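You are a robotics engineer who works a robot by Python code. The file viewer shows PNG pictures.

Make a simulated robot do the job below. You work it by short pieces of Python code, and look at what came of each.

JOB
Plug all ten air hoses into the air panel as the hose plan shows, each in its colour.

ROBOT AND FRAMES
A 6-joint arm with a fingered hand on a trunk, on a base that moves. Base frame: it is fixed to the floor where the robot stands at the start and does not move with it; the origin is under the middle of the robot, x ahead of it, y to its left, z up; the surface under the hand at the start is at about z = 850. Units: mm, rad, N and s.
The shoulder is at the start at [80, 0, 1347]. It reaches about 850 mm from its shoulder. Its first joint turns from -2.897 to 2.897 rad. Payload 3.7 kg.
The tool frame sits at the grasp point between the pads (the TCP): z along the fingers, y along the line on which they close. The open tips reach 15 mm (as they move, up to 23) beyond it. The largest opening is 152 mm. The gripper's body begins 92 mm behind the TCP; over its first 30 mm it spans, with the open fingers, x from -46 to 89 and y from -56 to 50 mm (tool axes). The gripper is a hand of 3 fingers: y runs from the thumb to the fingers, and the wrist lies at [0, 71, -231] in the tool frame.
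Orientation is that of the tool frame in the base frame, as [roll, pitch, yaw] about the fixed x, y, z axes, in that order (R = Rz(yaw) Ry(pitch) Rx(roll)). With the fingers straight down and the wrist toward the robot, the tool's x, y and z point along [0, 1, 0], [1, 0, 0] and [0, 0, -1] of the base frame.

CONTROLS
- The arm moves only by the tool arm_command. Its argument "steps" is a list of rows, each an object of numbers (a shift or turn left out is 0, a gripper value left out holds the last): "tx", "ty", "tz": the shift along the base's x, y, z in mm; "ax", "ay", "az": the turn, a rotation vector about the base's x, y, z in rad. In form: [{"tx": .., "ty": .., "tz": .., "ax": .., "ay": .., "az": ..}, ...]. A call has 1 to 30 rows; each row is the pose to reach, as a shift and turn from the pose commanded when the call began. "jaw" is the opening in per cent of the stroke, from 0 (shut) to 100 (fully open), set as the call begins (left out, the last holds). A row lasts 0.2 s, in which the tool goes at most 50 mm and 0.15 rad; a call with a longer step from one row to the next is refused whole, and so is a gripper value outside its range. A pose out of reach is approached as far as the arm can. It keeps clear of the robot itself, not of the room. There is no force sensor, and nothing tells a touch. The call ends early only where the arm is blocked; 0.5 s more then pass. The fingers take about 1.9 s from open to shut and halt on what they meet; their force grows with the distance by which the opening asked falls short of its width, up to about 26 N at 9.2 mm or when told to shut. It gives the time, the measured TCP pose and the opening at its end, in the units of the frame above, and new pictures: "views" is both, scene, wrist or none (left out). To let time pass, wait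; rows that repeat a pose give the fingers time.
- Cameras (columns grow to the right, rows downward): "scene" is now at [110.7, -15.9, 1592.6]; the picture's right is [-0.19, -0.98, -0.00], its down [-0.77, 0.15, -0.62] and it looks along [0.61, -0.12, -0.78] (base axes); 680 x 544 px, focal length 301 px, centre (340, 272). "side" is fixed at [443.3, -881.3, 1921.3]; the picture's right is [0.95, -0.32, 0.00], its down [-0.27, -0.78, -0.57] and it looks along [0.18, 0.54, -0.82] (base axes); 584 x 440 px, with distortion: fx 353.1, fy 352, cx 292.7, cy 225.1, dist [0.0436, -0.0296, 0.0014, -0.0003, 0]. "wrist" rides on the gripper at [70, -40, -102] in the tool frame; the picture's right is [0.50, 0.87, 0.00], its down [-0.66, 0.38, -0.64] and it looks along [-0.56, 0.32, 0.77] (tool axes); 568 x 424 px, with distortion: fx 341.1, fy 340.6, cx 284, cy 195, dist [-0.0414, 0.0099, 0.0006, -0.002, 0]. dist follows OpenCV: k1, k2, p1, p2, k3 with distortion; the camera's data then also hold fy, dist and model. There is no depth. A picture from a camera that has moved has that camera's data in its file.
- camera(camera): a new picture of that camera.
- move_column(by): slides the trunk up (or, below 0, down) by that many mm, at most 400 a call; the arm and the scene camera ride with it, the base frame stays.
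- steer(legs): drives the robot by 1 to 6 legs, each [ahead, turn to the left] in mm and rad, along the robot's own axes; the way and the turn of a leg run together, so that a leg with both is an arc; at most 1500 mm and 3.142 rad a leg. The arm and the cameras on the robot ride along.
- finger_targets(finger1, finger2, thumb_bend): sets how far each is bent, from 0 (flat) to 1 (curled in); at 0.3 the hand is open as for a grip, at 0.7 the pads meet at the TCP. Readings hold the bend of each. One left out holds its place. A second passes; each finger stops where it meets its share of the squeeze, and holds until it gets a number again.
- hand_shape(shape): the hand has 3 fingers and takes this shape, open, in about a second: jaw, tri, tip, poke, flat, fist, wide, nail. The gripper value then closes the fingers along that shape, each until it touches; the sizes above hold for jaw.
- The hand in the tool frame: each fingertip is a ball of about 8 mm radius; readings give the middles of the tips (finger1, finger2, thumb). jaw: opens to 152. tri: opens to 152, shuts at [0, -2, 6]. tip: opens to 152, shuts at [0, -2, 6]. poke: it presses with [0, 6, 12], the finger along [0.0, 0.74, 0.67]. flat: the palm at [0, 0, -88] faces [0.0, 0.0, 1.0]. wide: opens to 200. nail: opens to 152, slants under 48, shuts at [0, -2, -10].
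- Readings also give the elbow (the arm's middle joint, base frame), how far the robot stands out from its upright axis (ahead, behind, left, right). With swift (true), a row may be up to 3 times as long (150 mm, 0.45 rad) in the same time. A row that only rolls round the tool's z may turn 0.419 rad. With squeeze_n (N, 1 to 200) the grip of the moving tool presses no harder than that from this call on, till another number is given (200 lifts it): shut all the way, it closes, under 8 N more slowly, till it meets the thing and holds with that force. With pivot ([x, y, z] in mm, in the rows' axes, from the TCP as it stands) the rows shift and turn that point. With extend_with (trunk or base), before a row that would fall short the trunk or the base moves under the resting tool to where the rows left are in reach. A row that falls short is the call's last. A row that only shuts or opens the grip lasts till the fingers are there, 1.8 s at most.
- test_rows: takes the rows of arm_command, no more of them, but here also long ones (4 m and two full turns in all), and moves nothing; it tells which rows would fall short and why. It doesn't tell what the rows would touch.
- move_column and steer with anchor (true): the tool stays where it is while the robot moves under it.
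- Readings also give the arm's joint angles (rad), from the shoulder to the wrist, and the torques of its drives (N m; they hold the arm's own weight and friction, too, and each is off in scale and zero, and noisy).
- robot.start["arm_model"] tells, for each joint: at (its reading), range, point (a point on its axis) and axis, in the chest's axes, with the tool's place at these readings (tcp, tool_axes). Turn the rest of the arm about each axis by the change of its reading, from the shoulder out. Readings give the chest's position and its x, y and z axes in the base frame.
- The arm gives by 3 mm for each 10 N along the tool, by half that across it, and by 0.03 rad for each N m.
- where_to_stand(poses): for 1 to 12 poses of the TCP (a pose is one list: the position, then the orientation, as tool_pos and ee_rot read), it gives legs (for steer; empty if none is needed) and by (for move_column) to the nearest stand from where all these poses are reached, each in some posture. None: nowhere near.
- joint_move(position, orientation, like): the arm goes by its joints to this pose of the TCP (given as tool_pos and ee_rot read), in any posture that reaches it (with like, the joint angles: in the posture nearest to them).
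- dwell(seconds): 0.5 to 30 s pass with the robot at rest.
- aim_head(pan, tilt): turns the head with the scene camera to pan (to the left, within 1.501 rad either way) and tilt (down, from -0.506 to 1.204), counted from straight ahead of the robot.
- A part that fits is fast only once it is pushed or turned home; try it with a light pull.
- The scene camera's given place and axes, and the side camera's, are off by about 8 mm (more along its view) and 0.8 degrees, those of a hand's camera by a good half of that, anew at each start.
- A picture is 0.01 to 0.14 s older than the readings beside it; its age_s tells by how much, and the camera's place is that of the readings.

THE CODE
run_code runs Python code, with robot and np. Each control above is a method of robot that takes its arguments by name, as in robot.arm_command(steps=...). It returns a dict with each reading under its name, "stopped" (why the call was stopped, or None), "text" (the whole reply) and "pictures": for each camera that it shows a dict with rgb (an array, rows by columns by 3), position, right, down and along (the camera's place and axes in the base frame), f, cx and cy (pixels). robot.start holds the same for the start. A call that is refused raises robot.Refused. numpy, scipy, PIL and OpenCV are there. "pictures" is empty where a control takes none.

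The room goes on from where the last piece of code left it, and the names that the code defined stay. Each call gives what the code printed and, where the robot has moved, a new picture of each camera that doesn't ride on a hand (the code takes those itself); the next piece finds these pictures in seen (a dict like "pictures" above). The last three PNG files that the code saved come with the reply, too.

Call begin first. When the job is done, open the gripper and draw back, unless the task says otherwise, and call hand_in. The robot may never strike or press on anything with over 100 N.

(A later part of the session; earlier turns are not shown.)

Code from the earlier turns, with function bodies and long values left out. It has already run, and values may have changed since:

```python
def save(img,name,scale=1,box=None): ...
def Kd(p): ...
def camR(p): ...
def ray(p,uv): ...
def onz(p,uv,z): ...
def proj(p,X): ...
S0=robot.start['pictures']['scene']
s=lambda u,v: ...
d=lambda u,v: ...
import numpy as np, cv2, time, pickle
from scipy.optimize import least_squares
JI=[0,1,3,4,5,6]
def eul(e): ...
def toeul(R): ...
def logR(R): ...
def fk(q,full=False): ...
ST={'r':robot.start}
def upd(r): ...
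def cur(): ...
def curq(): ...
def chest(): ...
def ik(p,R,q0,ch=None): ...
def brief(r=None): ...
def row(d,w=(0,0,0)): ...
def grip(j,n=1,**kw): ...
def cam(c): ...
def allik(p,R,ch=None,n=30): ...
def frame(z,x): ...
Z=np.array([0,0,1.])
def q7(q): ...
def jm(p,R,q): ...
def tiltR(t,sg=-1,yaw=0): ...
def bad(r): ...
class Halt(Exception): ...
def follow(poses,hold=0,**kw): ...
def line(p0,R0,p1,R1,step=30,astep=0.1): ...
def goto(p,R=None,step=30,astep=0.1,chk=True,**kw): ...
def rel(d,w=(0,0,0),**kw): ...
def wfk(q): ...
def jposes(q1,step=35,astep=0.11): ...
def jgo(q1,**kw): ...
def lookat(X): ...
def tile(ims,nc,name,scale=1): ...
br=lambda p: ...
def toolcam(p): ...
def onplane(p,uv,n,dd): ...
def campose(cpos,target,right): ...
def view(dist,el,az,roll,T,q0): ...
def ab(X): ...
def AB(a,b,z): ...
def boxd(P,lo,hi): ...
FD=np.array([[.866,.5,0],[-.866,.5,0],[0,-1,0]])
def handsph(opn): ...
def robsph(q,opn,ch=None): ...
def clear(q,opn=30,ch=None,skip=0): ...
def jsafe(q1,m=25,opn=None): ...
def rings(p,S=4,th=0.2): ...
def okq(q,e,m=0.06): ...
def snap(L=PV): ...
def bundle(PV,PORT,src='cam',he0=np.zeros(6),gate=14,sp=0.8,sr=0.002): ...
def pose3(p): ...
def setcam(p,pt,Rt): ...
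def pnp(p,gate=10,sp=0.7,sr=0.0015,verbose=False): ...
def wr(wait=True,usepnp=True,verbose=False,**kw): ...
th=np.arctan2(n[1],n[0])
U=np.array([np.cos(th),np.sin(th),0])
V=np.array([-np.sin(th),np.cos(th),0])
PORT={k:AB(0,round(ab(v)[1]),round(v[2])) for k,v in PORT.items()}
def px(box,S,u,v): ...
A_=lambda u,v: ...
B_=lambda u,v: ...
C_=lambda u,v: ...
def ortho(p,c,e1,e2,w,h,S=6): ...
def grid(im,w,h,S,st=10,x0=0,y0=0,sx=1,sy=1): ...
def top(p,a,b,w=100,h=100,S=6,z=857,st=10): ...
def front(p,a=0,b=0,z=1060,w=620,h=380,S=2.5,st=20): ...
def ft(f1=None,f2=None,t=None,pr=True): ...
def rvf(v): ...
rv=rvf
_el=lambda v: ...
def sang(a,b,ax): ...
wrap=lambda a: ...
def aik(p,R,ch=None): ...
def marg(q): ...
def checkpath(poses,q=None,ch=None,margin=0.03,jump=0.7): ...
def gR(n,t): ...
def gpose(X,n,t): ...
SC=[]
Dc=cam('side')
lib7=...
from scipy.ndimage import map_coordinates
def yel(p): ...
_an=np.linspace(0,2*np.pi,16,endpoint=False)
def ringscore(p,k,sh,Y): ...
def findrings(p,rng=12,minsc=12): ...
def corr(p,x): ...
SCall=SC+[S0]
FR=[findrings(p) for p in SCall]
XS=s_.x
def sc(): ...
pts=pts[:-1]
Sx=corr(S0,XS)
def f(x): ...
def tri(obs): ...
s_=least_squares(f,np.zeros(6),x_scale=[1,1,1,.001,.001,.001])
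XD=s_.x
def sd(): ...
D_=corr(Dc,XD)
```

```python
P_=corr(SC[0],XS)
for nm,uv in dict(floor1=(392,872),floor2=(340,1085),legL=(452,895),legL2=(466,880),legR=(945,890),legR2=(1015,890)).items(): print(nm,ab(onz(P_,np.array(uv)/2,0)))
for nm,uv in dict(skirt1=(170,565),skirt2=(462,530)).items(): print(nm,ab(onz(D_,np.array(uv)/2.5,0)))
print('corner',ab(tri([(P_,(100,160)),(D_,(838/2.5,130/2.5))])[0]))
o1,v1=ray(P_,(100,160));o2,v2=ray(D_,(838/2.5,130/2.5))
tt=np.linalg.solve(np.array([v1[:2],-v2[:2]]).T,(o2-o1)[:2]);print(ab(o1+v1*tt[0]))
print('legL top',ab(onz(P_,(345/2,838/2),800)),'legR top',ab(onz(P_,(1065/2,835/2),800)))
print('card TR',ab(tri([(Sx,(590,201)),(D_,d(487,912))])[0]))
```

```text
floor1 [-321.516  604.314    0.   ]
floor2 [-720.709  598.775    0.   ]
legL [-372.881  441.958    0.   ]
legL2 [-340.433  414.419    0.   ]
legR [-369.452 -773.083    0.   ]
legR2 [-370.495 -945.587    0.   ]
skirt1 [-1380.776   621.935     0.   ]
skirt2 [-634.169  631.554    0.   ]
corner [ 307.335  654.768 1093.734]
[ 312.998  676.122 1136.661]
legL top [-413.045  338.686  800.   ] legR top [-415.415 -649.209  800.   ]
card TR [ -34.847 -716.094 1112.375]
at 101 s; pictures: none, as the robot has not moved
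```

```python
lib8=r'''
OBST={'table':([-418,-822,790],[285,475,850]),'panel':([0,-300,900],[48,300,1180]),'plate':([10,-292,900],[48,292,1232]),
 'gusL':([45,230,850],[110,250,1150]),'gusR':([45,-250,850],[110,-230,1150]),'gusL2':([45,230,850],[170,250,980]),'gusR2':([45,-250,850],[170,-230,980]),
 'wall':([298,-2000,0],[500,2000,2500]),'wallL':([-2000,600,0],[500,900,2500]),'table2':([-440,-2000,790],[300,-860,900])}
CARD0=np.array([-224,-310,850.]);CARDT=np.array([-74,-298,1114.]);CARDE=np.array([40,-418,0.])
_cs=np.array([CARD0+(CARDT-CARD0)*i+CARDE*j for i in np.linspace(0,1,22) for j in np.linspace(0,1,28)]+[np.array([-34,-292,850.])*(1-i)+CARDT*i+CARDE*j for i in np.linspace(0,1,18) for j in np.linspace(0,1,28)])
from scipy.spatial import cKDTree
_ct=cKDTree(_cs)
PINCH=np.array([np.r_[e*r+[0,0,z],rr] for e in FD[:2] for r,z,rr in[(19,6,8),(28,-8,9),(35,-24,10),(43,-40,11),(40,-64,11),(37,-88,12)]]+[[0,28,-42,9],[0,12,-29,10],[0,-20,-42,11],[0,-28,-64,11],[0,-37,-88,12],[0,-10,-34,10]]+[[0,0,-118,50],[0,20,-155,42],[71,-40,-108,20],[50,-30,-135,15]],float)
def robsph(q,opn,ch=None):
    cp,cR=ch if ch is not None else chest()
    p,R,pts=fk(q,True); H=PINCH if opn is None else handsph(opn); P=H[:,:3]@R.T+p; r=list(H[:,3]); P=list(P)
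    for a,b,rr in((pts[1],pts[2],62),(pts[2],pts[4],50),(pts[4],pts[5],45)):
        for t in np.linspace(0,1,7): P.append(a+(b-a)*t); r.append(rr)
    return np.array(P)@cR.T+cp,np.array(r)
def clear(q,opn=None,ch=None,skip=0):
    P,r=robsph(q,opn,ch); A=ab(P)
    o={k:(boxd(A,*v)-r)[skip:].min() for k,v in OBST.items()}
    o['card']=(_ct.query(A)[0]-r)[skip:].min()-2; return o
def hopen():
    r=ST['r']
    if r['shape']=='fingers' and r['fingertips'][2][1]>10 and r['fingertips'][0][0]<30: return None
    return max(r['opening'],r['fingertips'][0][0]*2)
def minc(qs,opn=None,ch=None,skip=0): return min(min((v,k) for k,v in clear(q,opn,ch,skip).items()) for q in qs)
def jsafe(q1,m=25):
    q1=np.array(q1,float);q0=curq(); c=minc([q0+(q1-q0)*a for a in np.linspace(0,1,25)],hopen())
    if c[0]<min(m,minc([q0],hopen())[0]-1): print('too close',c); raise Halt()
    return jgo(q1)
def base():
    cp,cR=chest();A=ab(cp);return A[0],A[1],wrap(np.arctan2(cR[1,0],cR[0,0])-th),A[2]
def mkch(a,b,h,z): return AB(a,b,z),rv([0,0,th+h])
def steer(legs,**kw):
    r=upd(robot.steer(legs=[[float(a),float(b)] for a,b in legs],**kw))
    if bad(r): raise Halt()
    return r
def drive(a,b,h=0.):
    a0,b0,h0,_=base();dd=np.hypot(a-a0,b-b0);legs=[]
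    if dd>8:
        an=np.arctan2(b-b0,a-a0)
        if abs(wrap(an))>np.pi/2+1e-3: an=wrap(an+np.pi);dd=-dd
        if abs(wrap(an-h0))>0.01: legs.append([0,wrap(an-h0)])
        legs.append([dd,0]);h0=an
    if abs(wrap(h-h0))>0.01: legs.append([0,wrap(h-h0)])
    if legs: steer(legs)
    print('base',np.array(base()))
def column(z):
    while abs(z-base()[3])>4:
        dz=float(np.clip(z-base()[3],-400,400));r=upd(robot.move_column(by=dz))
        if bad(r): raise Halt()
        if abs(dz)<400: break
def head(pan,tilt): return upd(robot.aim_head(pan=float(pan),tilt=float(tilt)))
def lookat(X):
    cp,cR=chest(); v=cR.T@(np.array(X)-cp)-np.array([100,0,250])
    return head(np.clip(np.arctan2(v[1],v[0]),-1.45,1.45),np.clip(np.arctan2(-v[2],np.hypot(v[0],v[1])),-0.5,1.2))
'''
open('lib8.py','w').write(lib8); exec(lib8)
print(base())
drive(-560,60,0)
head(0,0.95)
p=sc();fr=findrings(p);print(len(fr),(proj(p,[PORT[k] for k in fr])-np.array(list(fr.values()))).mean(0));print(ST['r']['text'])
```

```text
(np.float64(-735.4680427407744), np.float64(-127.73776718099947), np.float64(0.1858308948412808), np.float64(1474.0))
base [-561.725   59.792    0.007 1473.   ]
20 [-0.017 -0.08 ]
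time: 108.4
tool_pos: [623.2, -311.7, 1500.8]
ee_rot: [0.975, 0.184, 0.798]
opening: 151.1
shape: jaw
bend: [0.3, 0.3, 0.3]
fingertips: [[73.0, 41.9, 6.4], [-73.6, 41.8, 6.3], [0.3, -84.9, 5.4]]
joint angles: [0.895, 0.557, 0.0, 2.197, 0.293, -1.299, -0.295]
joint torques: [-2.7, 13.46, 1.2, 5.73, 0.15, 1.04, -0.16]
elbow: [384.9, -43.1, 1201.4]
trunk travel left (down, up): [-834.0, 6.0]
robot x, y, heading: [209.0, 153.2, -0.175]
stands out: [543.0, 268.0, 304.0, 442.0]
chest position: [205.7, 152.3, 1473.0]
chest axes: [[0.9842, -0.1769, 0.0], [0.1769, 0.9842, 0.0001], [0.0, -0.0001, 1.0]]
head pan, tilt: [0.0, 0.949]
at 108 s; pictures: scene, side
```

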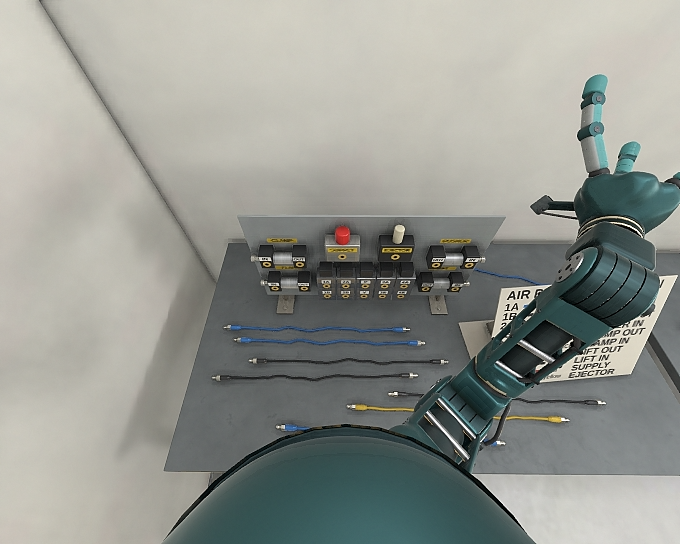

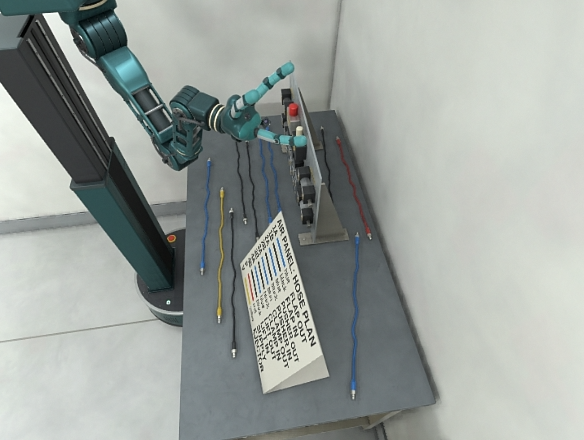

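```python
def bestq(p,R,ch=None,ref=None):
    s_=[q for q in aik(p,R,ch) if marg(q)>0.02]
    if not s_: return None
    neg=[q for q in s_ if q[4]<0]
    return neg[0] if neg else s_[0]
ft(t=1.0);ft(0.6,0.6)
TH=np.radians(40)
X=AB(-152,288,858)
for z in(1300,1350,1400,1440,1473):
    ch=mkch(*base()[:3],z);print(z,bestq(*gpose(X,V,TH),ch),bestq(*gpose(X+Z*100,V,TH),ch),bestq(*gpose(PORT['FI']-U*25,U,TH),ch),bestq(*gpose(PORT['FI']-U*80,U,TH),ch))
q=bestq(*gpose(X+Z*250,V,TH));print(q)
jsafe([0.2,0.3,2.3,0.6,-1.2,0.]);jsafe(q);brief()
```

```text
{'thumb_bend': 1.0} bend [0.3, 0.3, 0.83] tips [[73.0, 41.9, 6.4], [-73.6, 41.8, 6.3], [-0.3, -1.0, -3.0]] open 70.6
{'finger1': 0.6, 'finger2': 0.6} bend [0.58, 0.59, 1.0] tips [[25.6, 15.3, 7.8], [-25.9, 15.3, 7.5], [0.0, 28.3, -40.2]] open 41.4
1300 [-0.076  0.101  1.735  1.381 -1.537  1.846] [-0.076  0.192  2.013  1.381 -1.607  2.21 ] [-0.616  0.217  2.145 -0.694 -1.117 -2.667] [-0.733  0.111  2.297 -0.792 -1.206 -2.637]
1350 [-0.076  0.096  1.552  1.39  -1.502  1.661] [-0.076  0.134  1.887  1.378 -1.572  2.028] [-0.616  0.136  2.036 -0.768 -0.975 -2.521] [-0.733  0.02   2.182 -0.863 -1.066 -2.469]
1400 [-0.076  0.12   1.329  1.407 -1.468  1.465] [-0.076  0.101  1.735  1.381 -1.537  1.846] [-0.616  0.082  1.902 -0.875 -0.847 -2.346] [-0.733 -0.039  2.044 -0.963 -0.944 -2.284]
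1440 [-0.076  0.167  1.105  1.428 -1.441  1.289] [-0.076  0.095  1.591  1.388 -1.509  1.699] [-0.616  0.058  1.777 -0.992 -0.758 -2.179] [-0.733 -0.066  1.916 -1.066 -0.863 -2.118]
1473 [-0.076  0.238  0.859  1.453 -1.418  1.113] [-0.076  0.103  1.455  1.397 -1.486  1.573] [-0.616  0.051  1.659 -1.113 -0.696 -2.017] [-0.733 -0.074  1.799 -1.168 -0.808 -1.966]
[-0.076  0.162  1.959  1.379 -1.591  2.126]
too close (np.float64(-26.69244023881691), 'plate')
Traceback (most recent call last):
  File "code28", line 12, in <module>
    jsafe([0.2,0.3,2.3,0.6,-1.2,0.]);jsafe(q);brief()
                                     ~~~~~^^^
Halt
at 114 s; pictures: scene, side
```

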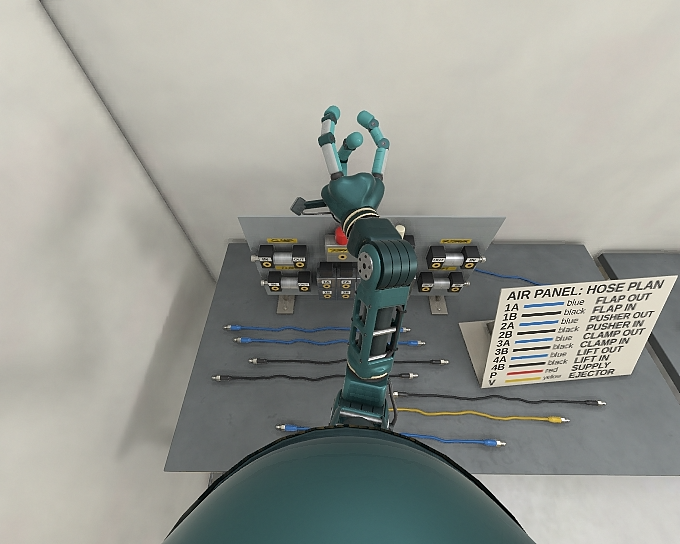

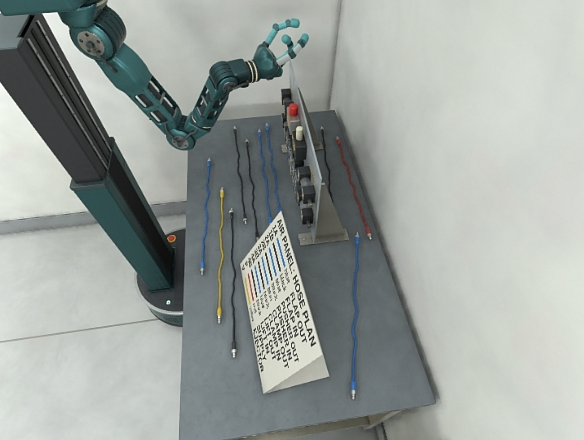

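```python
lib9=r'''
FD=np.array([[np.cos(np.pi/6),.5,0],[-np.cos(np.pi/6),.5,0],[0,-1,0]]);EZ=np.array([0,0,1.])
def gdef(k,sg,t):
    e=FD[k];d=sg*e*np.cos(t)+EZ*np.sin(t);up=sg*e*np.sin(t)-EZ*np.cos(t)
    return dict(k=k,sg=sg,t=t,G=-8.1*e+6*EZ,d=d,up=up,F=np.array([d,np.cross(up,d),up]).T)
def nframe(n,roll=0):
    n=np.array(n,float);n=n/np.linalg.norm(n);l=np.cross(Z,n);l/=np.linalg.norm(l)
    return rv(n*roll)@np.array([n,l,np.cross(n,l)]).T
def gpose(X,n,g,roll=0):
    R=nframe(n,roll)@g['F'].T;return np.array(X,float)-R@g['G'],R
def pinchsph(k):
    S=[np.r_[FD[i]*r+[0,0,z],rr] for i in range(3) if i!=k for r,z,rr in[(19,6,8),(28,-8,9),(35,-24,10),(43,-40,11),(40,-64,11),(37,-88,12)]]
    S+=[np.r_[FD[k]*r+[0,0,z],rr] for r,z,rr in[(-28,-42,9),(-12,-29,10),(20,-42,11),(28,-64,11),(37,-88,12),(5,-35,10)]]
    return np.array(S+[[0,0,-118,50],[0,20,-155,42],[71,-40,-108,20],[50,-30,-135,15]],float)
def hopen():
    r=ST['r'];T=np.array(r['fingertips']);rad=np.array([T[i]@FD[i] for i in range(3)])
    global PINCH
    if r['shape']=='fingers' and rad.min()<-10 and rad.max()<36:
        PINCH=pinchsph(int(rad.argmin()));return None
    return (rad.max()-7)/0.51
'''
open('lib9.py','w').write(lib9); exec(lib9)
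gC=gdef(0,1,np.radians(40));PINCH=pinchsph(0)
T=[('ins',k,gpose(PORT[k]-U*25,U,gC)) for k in('1B','V','4B','FI','LI','CI','PI','SU')]
T+=[('pick',(a,b,sg),gpose(AB(a,b,858),V*sg,gC)) for a,b,sg in[(-57,385,1),(-57,-105,-1),(-150,290,1),(-150,-200,-1),(-235,-100,1),(-325,190,1),(-325,-300,-1)]]
T+=[('pickA',(a,b),gpose(AB(a,b,858),-U,gC)) for a,b in[(-300,200),(-300,-200)]]
for a0,b0 in((-560,60),(-700,0)):
  for kind,k,(p,R) in T:
    o=[]
    for z in(1200,1300,1400,1475):
        ch=mkch(a0,b0,0,z);s_=[q for q in aik(p,R,ch) if q[4]<0]
        o.append('%5.2f(%4.1f %4.1f %4.1f %4.1f)%4.0f'%(marg(s_[0]),*s_[0][2:],minc(s_,None,ch,18)[0]) if s_ else ' '*30)
    print(a0,kind,str(k).ljust(17),' | '.join(o))
```

```text
-560 ins 1B                -0.30( 2.2  0.9 -2.3  1.5)  19 | -0.05( 2.1  0.7 -2.1  1.2)  40 |  0.24( 1.9  0.6 -1.8  1.0)  40 |  0.47( 1.7  0.6 -1.5  0.8)  40
-560 ins V                 -0.35( 2.1  1.0 -2.4  1.4)  26 | -0.16( 2.0  0.8 -2.2  1.0)  40 |  0.10( 1.8  0.7 -1.9  0.8)  40 |  0.32( 1.6  0.7 -1.7  0.6)  40
-560 ins 4B                -0.39( 1.9  1.1 -2.4  1.2)  40 | -0.22( 1.8  0.9 -2.2  0.8)  40 |  0.01( 1.6  0.7 -2.0  0.5)  40 |  0.22( 1.4  0.7 -1.8  0.4)  40
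-560 ins FI                -0.25( 2.1  0.6 -2.3  1.7)  42 |  0.01( 2.1  0.5 -2.0  1.5)  42 |  0.32( 1.9  0.5 -1.7  1.4)  42 |  0.56( 1.7  0.5 -1.4  1.2)  42
-560 ins LI                -0.42( 1.5  1.0 -2.4  0.8)   4 | -0.28( 1.4  0.8 -2.3  0.5)   4 | -0.07( 1.2  0.7 -2.1  0.3)   3 |  0.14( 1.0  0.6 -1.9  0.1)   3
-560 ins CI                -0.45( 2.1  0.8 -2.5  1.9)  52 | -0.28( 2.1  0.6 -2.3  1.7)  52 | -0.02( 2.1  0.5 -2.0  1.5)  52 |  0.21( 2.0  0.5 -1.8  1.4)  52
-560 ins PI                -0.50( 1.4  1.2 -2.5  1.1)  50 | -0.43( 1.5  1.0 -2.4  0.8)  50 | -0.30( 1.4  0.9 -2.3  0.6)  50 | -0.15( 1.3  0.7 -2.2  0.4)  50
-560 ins SU                -0.49( 2.1  1.4 -2.5  2.1)  54 | -0.44( 2.2  1.2 -2.4  1.8)  54 | -0.29( 2.2  0.9 -2.3  1.4)  54 | -0.11( 2.1  0.8 -2.1  1.2)  54
-560 pick (-57, 385, 1)     -0.34( 1.2  0.7 -2.4  0.1) -54 | -0.07( 0.9  0.5 -2.1 -0.2) -54 |                                |                               
-560 pick (-57, -105, -1)    0.24( 2.0 -0.2 -1.8  2.2) -33 |  0.59( 1.8 -0.2 -1.4  2.2) -33 |  0.68( 1.5 -0.2 -1.1  2.3) -33 |  0.60( 1.1 -0.3 -0.8  2.4) -33
-560 pick (-150, 290, 1)    -0.65( 1.8  1.0 -2.7  0.3)   3 | -0.41( 1.6  0.6 -2.4 -0.1)  39 | -0.10( 1.3  0.5 -2.1 -0.3)  39 |  0.21( 0.9  0.4 -1.8 -0.5)  39
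-560 pick (-150, -200, -1)   0.16( 2.2  0.0 -1.8  1.9) -34 |  0.53( 2.0  0.0 -1.5  1.9)  51 |  0.85( 1.7  0.0 -1.1  1.9)  58 |  0.95( 1.4  0.1 -0.8  1.9)  58
-560 pick (-235, -100, 1)   -0.85( 1.8 -0.8 -2.9 -2.1)   6 | -0.57( 1.6 -0.4 -2.6 -1.7)  52 | -0.22( 1.3 -0.2 -2.2 -1.6)  52 |  0.12( 0.8 -0.2 -1.9 -1.5)  52
-560 pick (-325, 190, 1)    -0.85( 2.6  1.8 -2.9  1.0) -47 | -0.64( 2.3  0.6 -2.7 -0.2)  58 | -0.29( 2.0  0.4 -2.3 -0.5)  58 | -0.02( 1.7  0.3 -2.0 -0.6)  58
-560 pick (-325, -300, -1)  -0.00( 2.4  0.5 -2.0  1.5) -26 |  0.38( 2.2  0.4 -1.6  1.3)  58 |  0.71( 1.9  0.5 -1.3  1.2)  58 |  0.98( 1.5  0.5 -1.0  1.0)  58
-560 pickA (-300, 200)       -0.77( 2.0 -1.1 -2.8 -2.7) -16 | -0.54( 1.8 -0.6 -2.5 -2.1)  58 | -0.21( 1.5 -0.4 -2.2 -1.9)  58 |  0.07( 1.2 -0.4 -1.9 -1.8)  58
-560 pickA (-300, -200)      -0.11( 2.0 -0.8 -2.1  2.9) -16 | -0.12( 1.8 -0.7 -1.9  3.1)  58 |  0.07( 1.5 -0.6 -1.6 -2.9)  58 |  0.25( 1.2 -0.7 -1.3 -2.7)  58
-700 ins 1B                 0.04( 1.6  0.6 -2.0  1.3)  40 |  0.26( 1.5  0.6 -1.7  1.1)  40 |  0.53( 1.2  0.6 -1.5  1.0)  40 |  0.49( 0.9  0.6 -1.2  0.8)  40
-700 ins V                 -0.04( 1.6  0.7 -2.1  1.2)  40 |  0.16( 1.5  0.7 -1.8  1.0)  40 |  0.41( 1.2  0.6 -1.6  0.8)  40 |  0.47( 0.9  0.6 -1.4  0.6)  40
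-700 ins 4B                -0.09( 1.4  0.8 -2.1  1.0)  40 |  0.10( 1.3  0.7 -1.9  0.8)  40 |  0.35( 1.1  0.7 -1.7  0.6)  40 |  0.23( 0.7  0.7 -1.4  0.4)  40
-700 ins FI                 0.16( 1.4  0.5 -1.8  1.5)  42 |  0.36( 1.3  0.4 -1.6  1.3)  42 |  0.63( 1.1  0.5 -1.4  1.2)  42 |  0.41( 0.9  0.5 -1.1  1.1)  42
-700 ins LI                -0.09( 1.0  0.8 -2.1  0.7)   4 |  0.07( 0.9  0.7 -1.9  0.5)   3 |  0.11( 0.6  0.6 -1.7  0.3)   3 |                               
-700 ins CI                 0.01( 1.3  0.5 -2.0  1.5)  52 |  0.14( 1.4  0.5 -1.9  1.5)  52 |  0.34( 1.3  0.4 -1.7  1.4)  52 |  0.53( 1.2  0.4 -1.5  1.3)  52
-700 ins PI                -0.18( 0.9  0.8 -2.2  0.8)  50 | -0.10( 1.0  0.8 -2.1  0.7)  50 |  0.05( 0.9  0.7 -2.0  0.5)  50 |  0.23( 0.7  0.7 -1.8  0.4)  50
-700 ins SU                -0.23( 1.5  0.8 -2.2  1.5)  54 | -0.13( 1.6  0.7 -2.1  1.4)  54 |  0.04( 1.6  0.6 -2.0  1.2)  54 |  0.20( 1.5  0.6 -1.8  1.1)  54
-700 pick (-57, 385, 1)                                    |                                |                                |                               
-700 pick (-57, -105, -1)    0.54( 1.3 -0.3 -1.5  2.4) -33 |  0.54( 1.1 -0.3 -1.2  2.5) -33 |  0.04( 0.5 -0.4 -0.7  2.7) -33 |                               
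-700 pick (-150, 290, 1)    -0.28( 0.9  0.6 -2.3 -0.1)  39 | -0.04( 0.4  0.4 -1.9 -0.4)  39 |                                |                               
-700 pick (-150, -200, -1)   0.35( 1.8 -0.1 -1.7  2.2)   8 |  0.68( 1.6 -0.1 -1.3  2.2)  58 |  0.75( 1.2 -0.2 -1.0  2.3)  58 |  0.35( 0.8 -0.2 -0.6  2.4)  58
-700 pick (-235, -100, 1)   -0.74( 1.4 -0.1 -2.7 -1.2)  52 | -0.42( 1.1 -0.0 -2.4 -1.2)  52 |  0.04( 0.6 -0.0 -2.0 -1.2)  52 |                               
-700 pick (-325, 190, 1)    -0.74( 2.0  1.1 -2.7  0.4)   3 | -0.51( 1.8  0.6 -2.5 -0.1)  58 | -0.19( 1.5  0.4 -2.2 -0.4)  58 |  0.09( 1.1  0.4 -1.9 -0.5)  58
-700 pick (-325, -300, -1)   0.14( 2.3  0.2 -1.9  1.8)  54 |  0.51( 2.1  0.1 -1.5  1.8)  58 |  0.82( 1.7  0.2 -1.1  1.7)  58 |  0.98( 1.4  0.2 -0.8  1.7)  58
-700 pickA (-300, 200)       -0.50( 1.3 -0.6 -2.5 -2.2)  58 | -0.22( 1.0 -0.5 -2.2 -2.0)  58 |                                |                               
-700 pickA (-300, -200)      -0.11( 1.6 -0.8 -2.1 -3.1)  31 |  0.13( 1.4 -0.7 -1.9 -2.8)  58 |  0.41( 1.0 -0.6 -1.6 -2.6)  58 |
at 114 s; pictures: none, as the robot has not moved
```

```python
ft(0.3,0.3,0.3);ft(f1=1.0);
ims=[]
for f in(0.6,0.62,0.64,0.8,0.62):
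    ft(f2=f,t=f);r=upd(robot.dwell(seconds=1));T=np.array(r['fingertips']);print('   radial',[round(T[i]@FD[i],1) for i in range(3)],T[:,2]);ims.append(cam('wrist'))
tile(ims,3,'w.png')
```

```text
{'finger1': 0.3, 'finger2': 0.3, 'thumb_bend': 0.3} bend [0.33, 0.34, 0.61] tips [[67.2, 38.6, 7.9], [-67.4, 39.1, 7.7], [1.2, -49.0, 15.3]] open 95.8
{'finger1': 1.0} bend [0.66, 0.3, 0.32] tips [[13.8, 8.1, 5.9], [-73.0, 42.0, 6.2], [0.3, -84.9, 5.9]] open 79.1
{'finger2': 0.6, 'thumb_bend': 0.6} bend [0.93, 0.57, 0.61] tips [[-20.4, -10.4, -31.9], [-27.6, 16.4, 8.4], [0.4, -26.8, 5.8]] open 30.9
   radial [np.float64(-21.0), np.float64(27.7), np.float64(19.0)] [-48.    6.8  -0.4]
{'finger2': 0.62, 'thumb_bend': 0.62} bend [1.0, 0.62, 0.63] tips [[-18.0, -10.8, -48.0], [-20.9, 12.0, 5.7], [-0.5, -17.3, -1.1]] open 36.3
   radial [np.float64(-21.0), np.float64(24.1), np.float64(17.3)] [-48.    5.7  -1.1]
{'finger2': 0.64, 'thumb_bend': 0.64} bend [1.0, 0.64, 0.65] tips [[-18.0, -10.8, -48.0], [-16.5, 9.7, 5.7], [-0.2, -13.1, 0.4]] open 36.8
   radial [np.float64(-21.0), np.float64(19.1), np.float64(13.1)] [-48.    5.7   0.4]
{'finger2': 0.8, 'thumb_bend': 0.8} bend [1.0, 0.7, 0.73] tips [[-18.0, -10.8, -48.0], [-9.9, 6.1, 2.8], [0.1, 1.8, -2.6]] open 35.1
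   radial [np.float64(-21.0), np.float64(11.6), np.float64(-1.8)] [-48.    2.8  -2.6]
{'finger2': 0.62, 'thumb_bend': 0.62} bend [1.0, 0.62, 0.63] tips [[-18.0, -10.8, -48.0], [-20.1, 12.5, 6.6], [-0.2, -16.8, 0.9]] open 37.8
   radial [np.float64(-21.0), np.float64(23.7), np.float64(16.6)] [-48.    6.6   1.2]
at 127 s; pictures: scene, side, w.png
```

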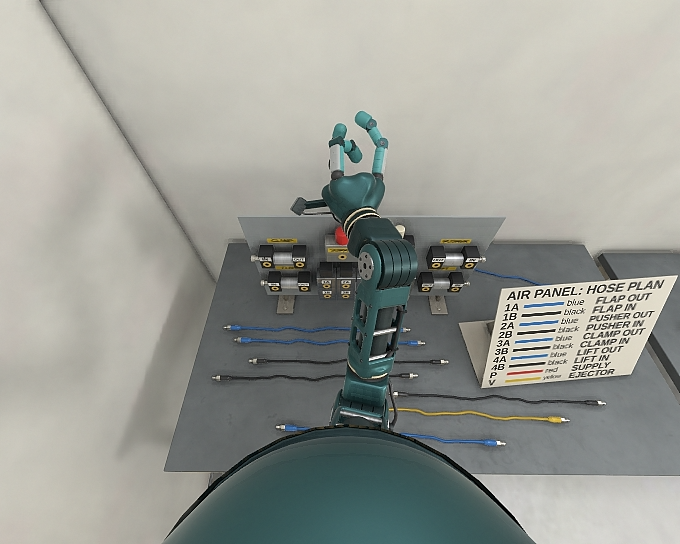

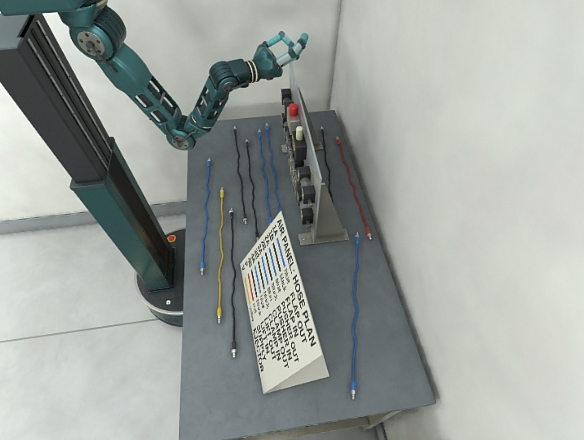

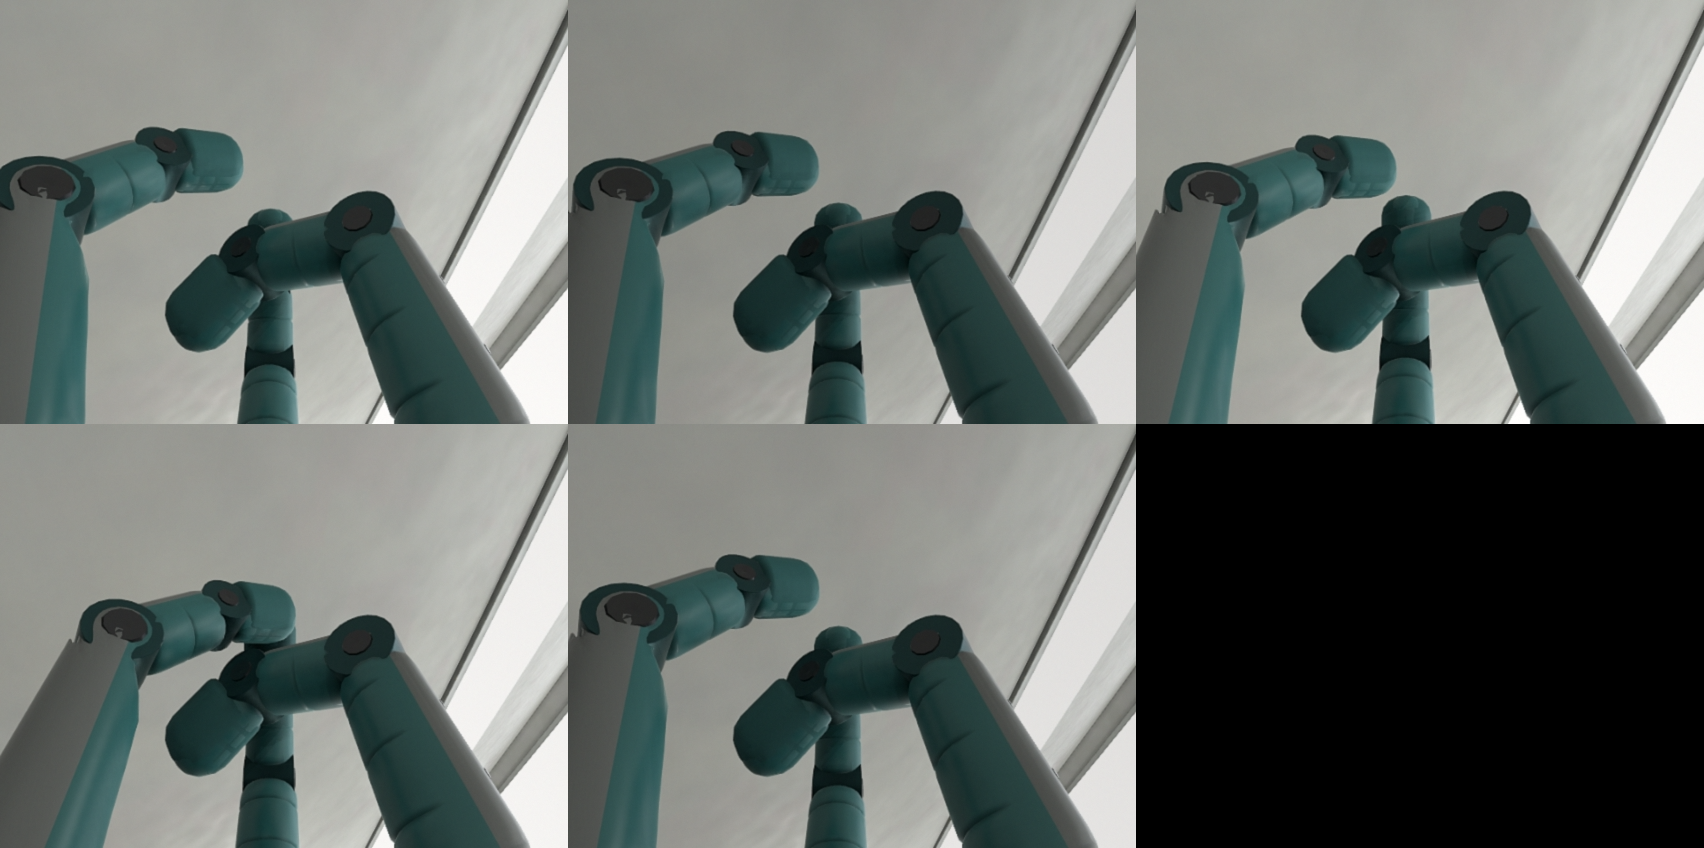

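```python
def pinchshape(f=0.62):
    upd(robot.hand_shape(shape='jaw'));ft(t=1.0,pr=False);upd(robot.dwell(seconds=0.6));ft(f,f,pr=False);r=upd(robot.dwell(seconds=0.8));print(r['fingertips'])
pinchshape()
gA=gdef(2,1,np.radians(40));hopen()
X=AB(-152,288,858)
q=bestq(*gpose(X+Z*250,V,gA));print(q)
qv=np.array([0.0,0.3,2.3,1.38,-1.6,2.1])
print(minc([curq()+(qv-curq())*a for a in np.linspace(0,1,20)]),minc([qv+(q-qv)*a for a in np.linspace(0,1,20)]))
jsafe(qv);jsafe(q);column(1400);brief()
goto(*gpose(X+Z*40,V,gA));brief()
p=wr(verbose=True);save(p,'w.png',2);save(top(p,-152,300,100,70,10),'a.png')
```

```text
[[20.4, 11.7, 6.3], [-21.0, 12.4, 5.9], [-0.2, 29.1, -39.9]]
[-0.073  0.162  1.96   1.38  -1.594  2.127]
(np.float64(40.680920753418505), 'plate') (np.float64(70.35946583199225), 'plate')
t 139.7 pos [653.4, 302.6, 1048.5] rot [-2.449, -0.006, -0.191] open 38.5 q [-0.075  0.166  1.965  1.372 -1.593  2.131] chestz 1401.1 stop None
t 141.2 pos [651.4, 303.3, 904.7] rot [-2.44, 0.003, -0.182] open 38.5 q [-0.075  0.099  1.496  1.398 -1.496  1.611] chestz 1401.2 stop None
at 142 s; pictures: scene, side, w.png, a.png
```

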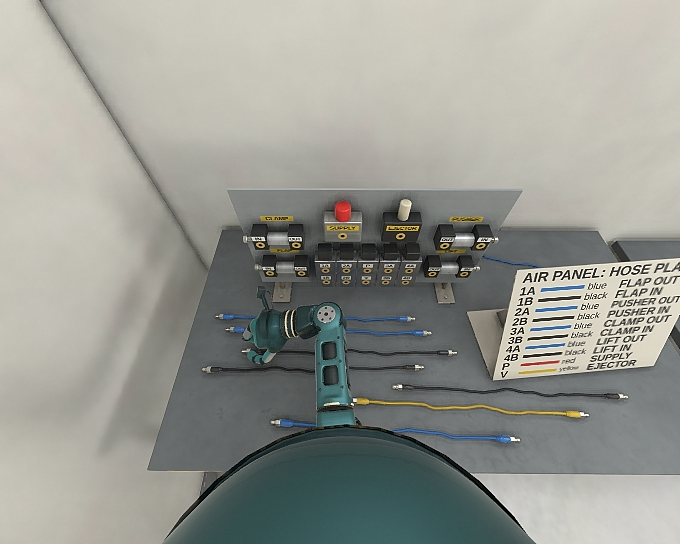

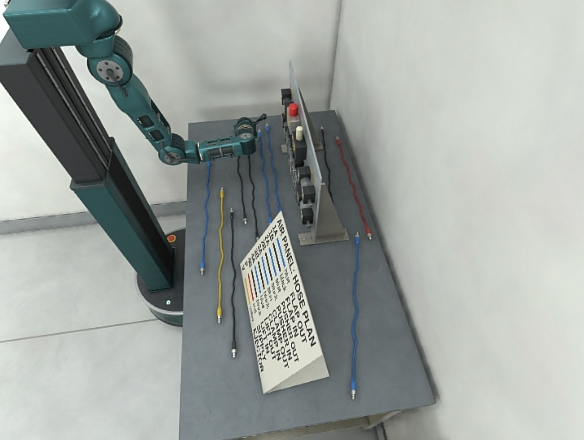

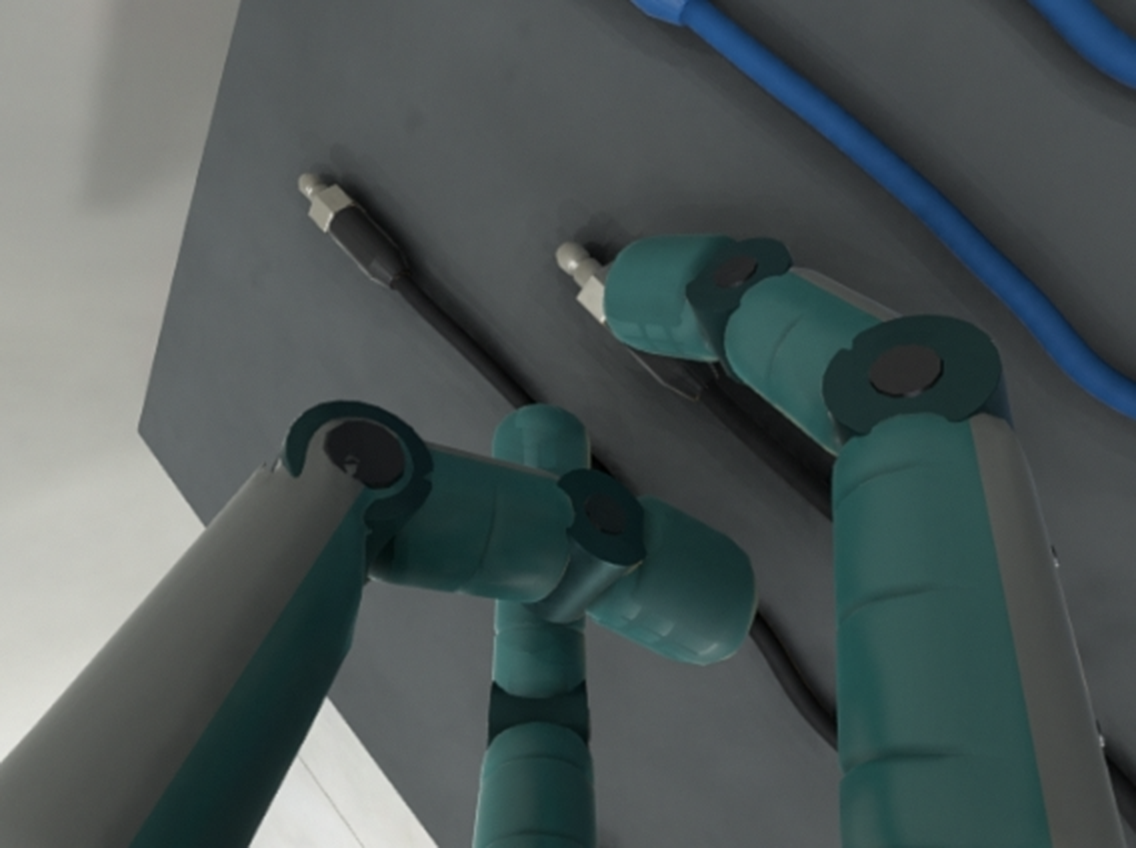

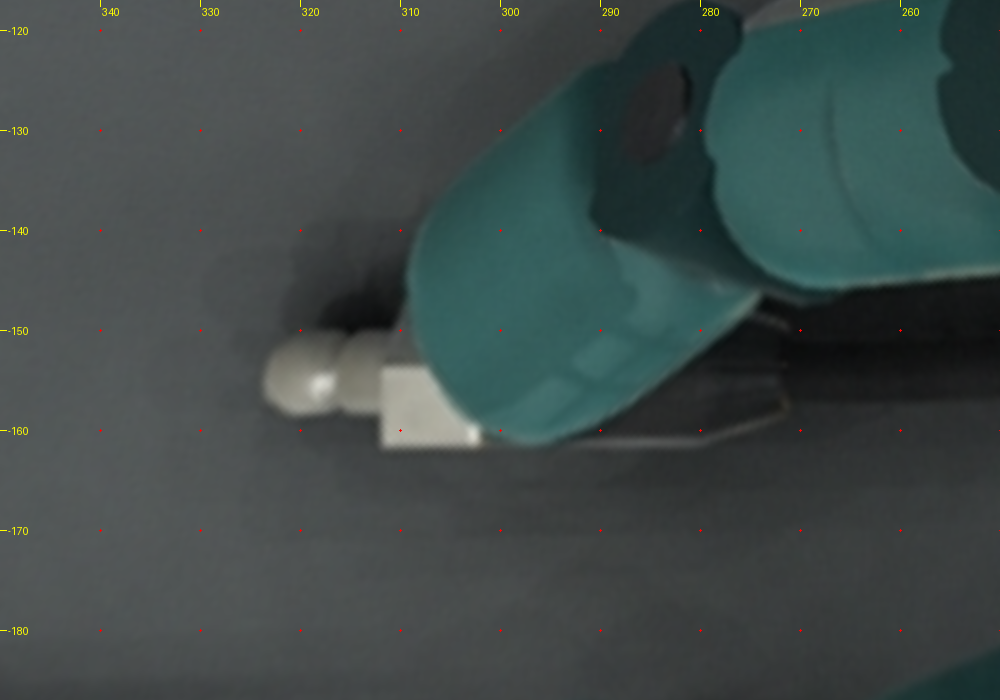

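```python
def here():
    st=ST['r'];a,b=wfk(curq());p,R=cur()
    return (a+p)/2,rv(logR(b@R.T)/2)@R
def shift(d,w=(0,0,0),n=1,hold=0,pivot=None,**kw):
    d=np.array(d,float);w=np.array(w,float);rows=[row(d*(i+1)/n,w*(i+1)/n) for i in range(n)];rows+=[rows[-1]]*hold
    if pivot is not None: kw['pivot']=[float(a) for a in pivot]
    r=upd(robot.arm_command(steps=rows,**kw))
    if bad(r): brief();raise Halt()
    return r
def gstate(p,g):
    return ab(p['tp']+p['tR']@g['G']),np.array([(p['tR']@g['d'])@e for e in(U,V,Z)])
p0=p
X=AB(-154.3,287.5,858)
goto(*gpose(X+Z*15,V,gA),step=15);p1=wr();print(gstate(p1,gA))
goto(*gpose(X+Z*5,V,gA),step=5);p2=wr();print(gstate(p2,gA),ST['r']['fingertips'],ST['r']['joint torques'])
save(p2,'w.png',2);tile([top(p1,-152,300,80,50,10),top(p2,-152,300,80,50,10)],2,'a.png')
```

```text
(array([-155.663,  287.907,  873.174]), array([-0.002,  1.   ,  0.001]))
(array([-153.514,  287.558,  863.187]), array([-0.002,  1.   ,  0.001])) [[20.4, 11.7, 6.3], [-21.0, 12.4, 5.9], [-0.2, 29.1, -39.9]] [-2.65, 8.08, 1.03, 6.98, 0.81, -0.31, -0.24]
at 144 s; pictures: scene, side, w.png, a.png
```

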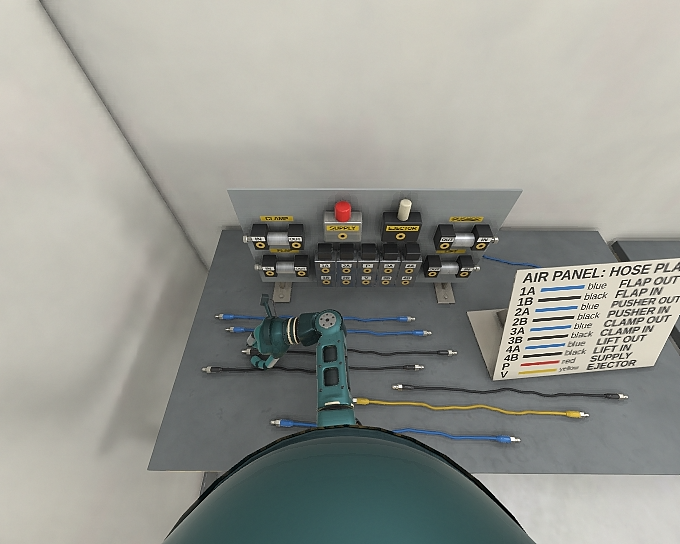

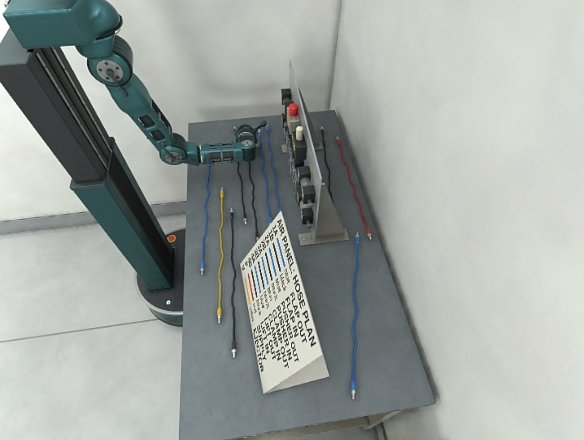

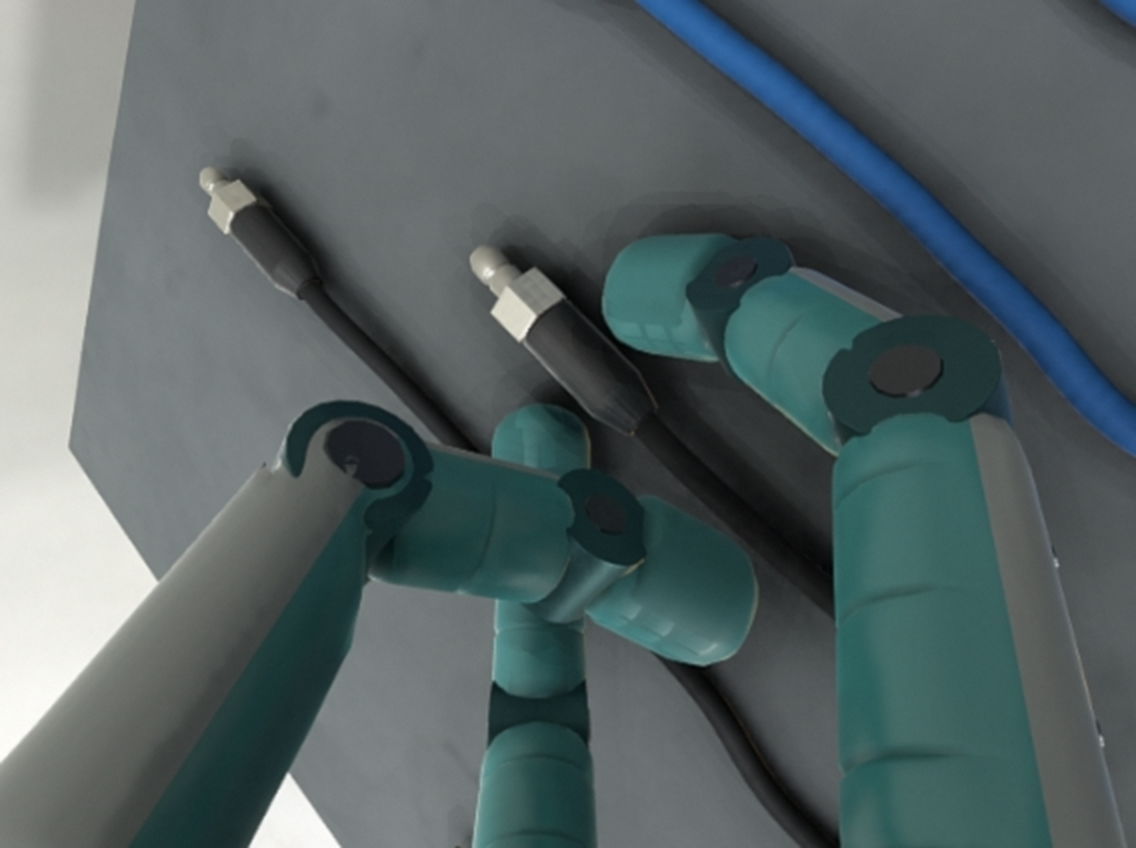

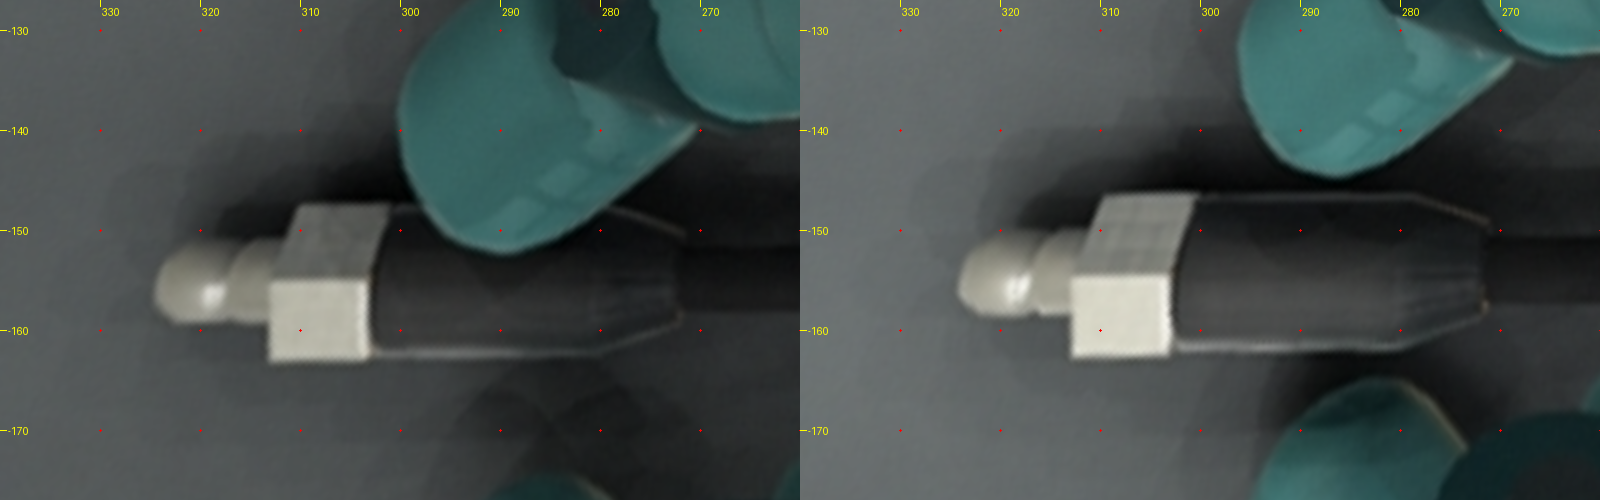

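```python
for i in range(5):
    r=shift([0,0,-1],hold=1);p=wr(False);print(gstate(p,gA)[0],r['fingertips'][:2],np.array(r['joint torques'])[JI])
save(top(p,-152,300,80,50,10),'a.png')
```

```text
[-154.641  287.915  862.694] [[20.4, 11.7, 6.3], [-20.1, 11.6, 6.5]] [-2.4   8.68  6.47  0.65 -0.16 -0.32]
[-154.668  287.697  862.318] [[20.4, 11.7, 6.3], [-20.1, 11.6, 6.5]] [-2.53  7.83  6.12  0.49 -0.13 -0.34]
[-153.256  286.881  860.971] [[20.2, 10.8, 5.2], [-20.1, 11.6, 6.5]] [-2.43  7.24  5.85  0.17 -0.17 -0.25]
[-153.318  286.895  861.249] [[20.0, 12.2, 5.9], [-20.1, 11.6, 6.5]] [-2.43  5.92  5.41  0.03 -0.29 -0.19]
[-152.156  286.277  861.91 ] [[19.2, 11.4, 6.5], [-18.5, 11.4, 5.3]] [-3.34  5.25  5.02 -0.2  -0.01 -0.25]
at 148 s; pictures: scene, side, a.png
```

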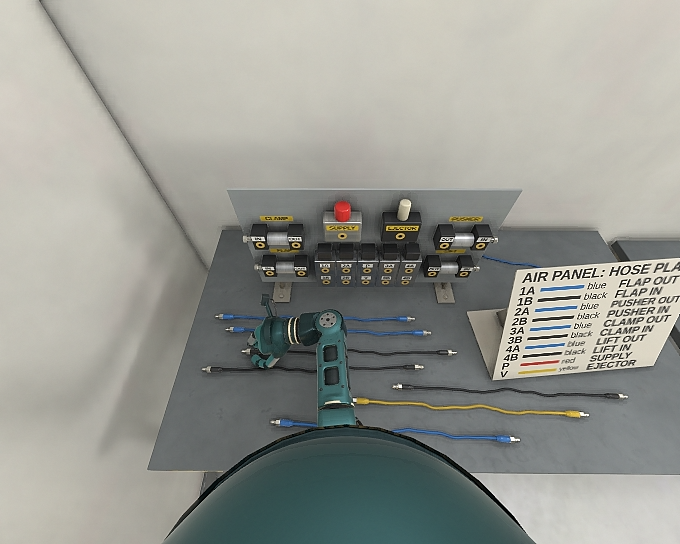

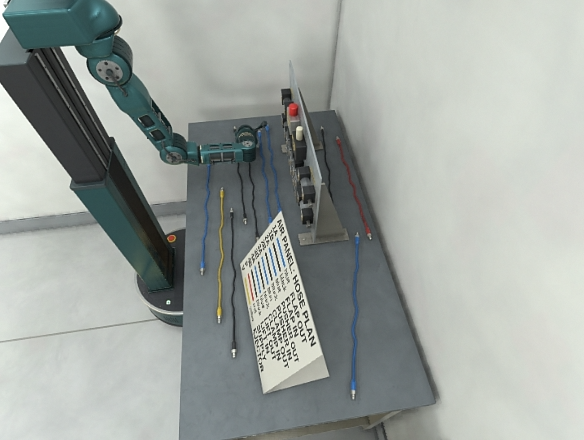

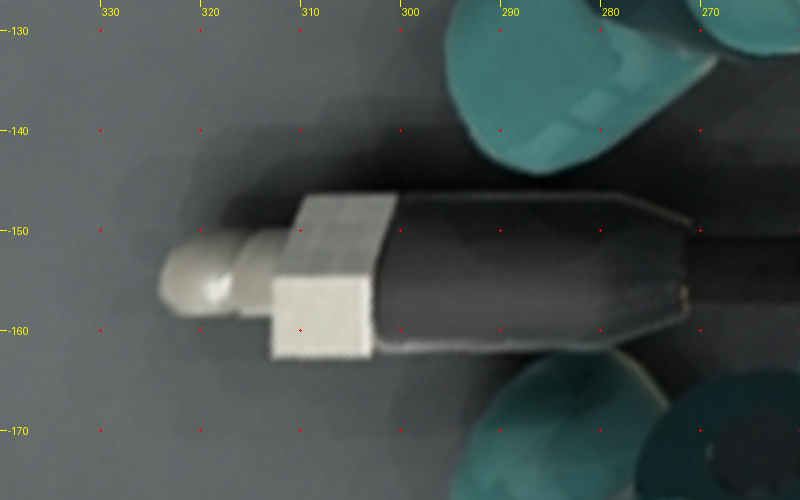

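```python
shift([0,0,1],hold=1)
ft(0.8,0.8);pa=wr();print(gstate(pa,gA)[0],ST['r']['fingertips'],np.array(ST['r']['joint torques'])[JI])
shift([0,0,30],n=6);pb=wr();print(gstate(pb,gA)[0],ST['r']['fingertips'],np.array(ST['r']['joint torques'])[JI])
tile([pa['rgb'][70:290,170:420],pb['rgb'][70:290,170:420]],2,'w.png',3.5)
```

```text
{'finger1': 0.8, 'finger2': 0.8} bend [0.67, 0.67, 1.0] tips [[11.2, 5.9, 5.3], [-13.1, 7.3, 5.8], [-0.2, 29.1, -39.9]] open 38.0
[-154.303  287.46   858.954] [[11.2, 5.9, 5.3], [-13.1, 7.3, 5.8], [-0.2, 29.1, -39.9]] [-2.94  8.    6.42  0.75 -0.29 -0.25]
[-155.01   287.223  888.809] [[11.2, 5.9, 5.3], [-13.1, 7.3, 5.8], [-0.2, 29.1, -39.9]] [-2.87  8.63  6.86  0.87 -0.18 -0.24]
at 152 s; pictures: scene, side, w.png
```

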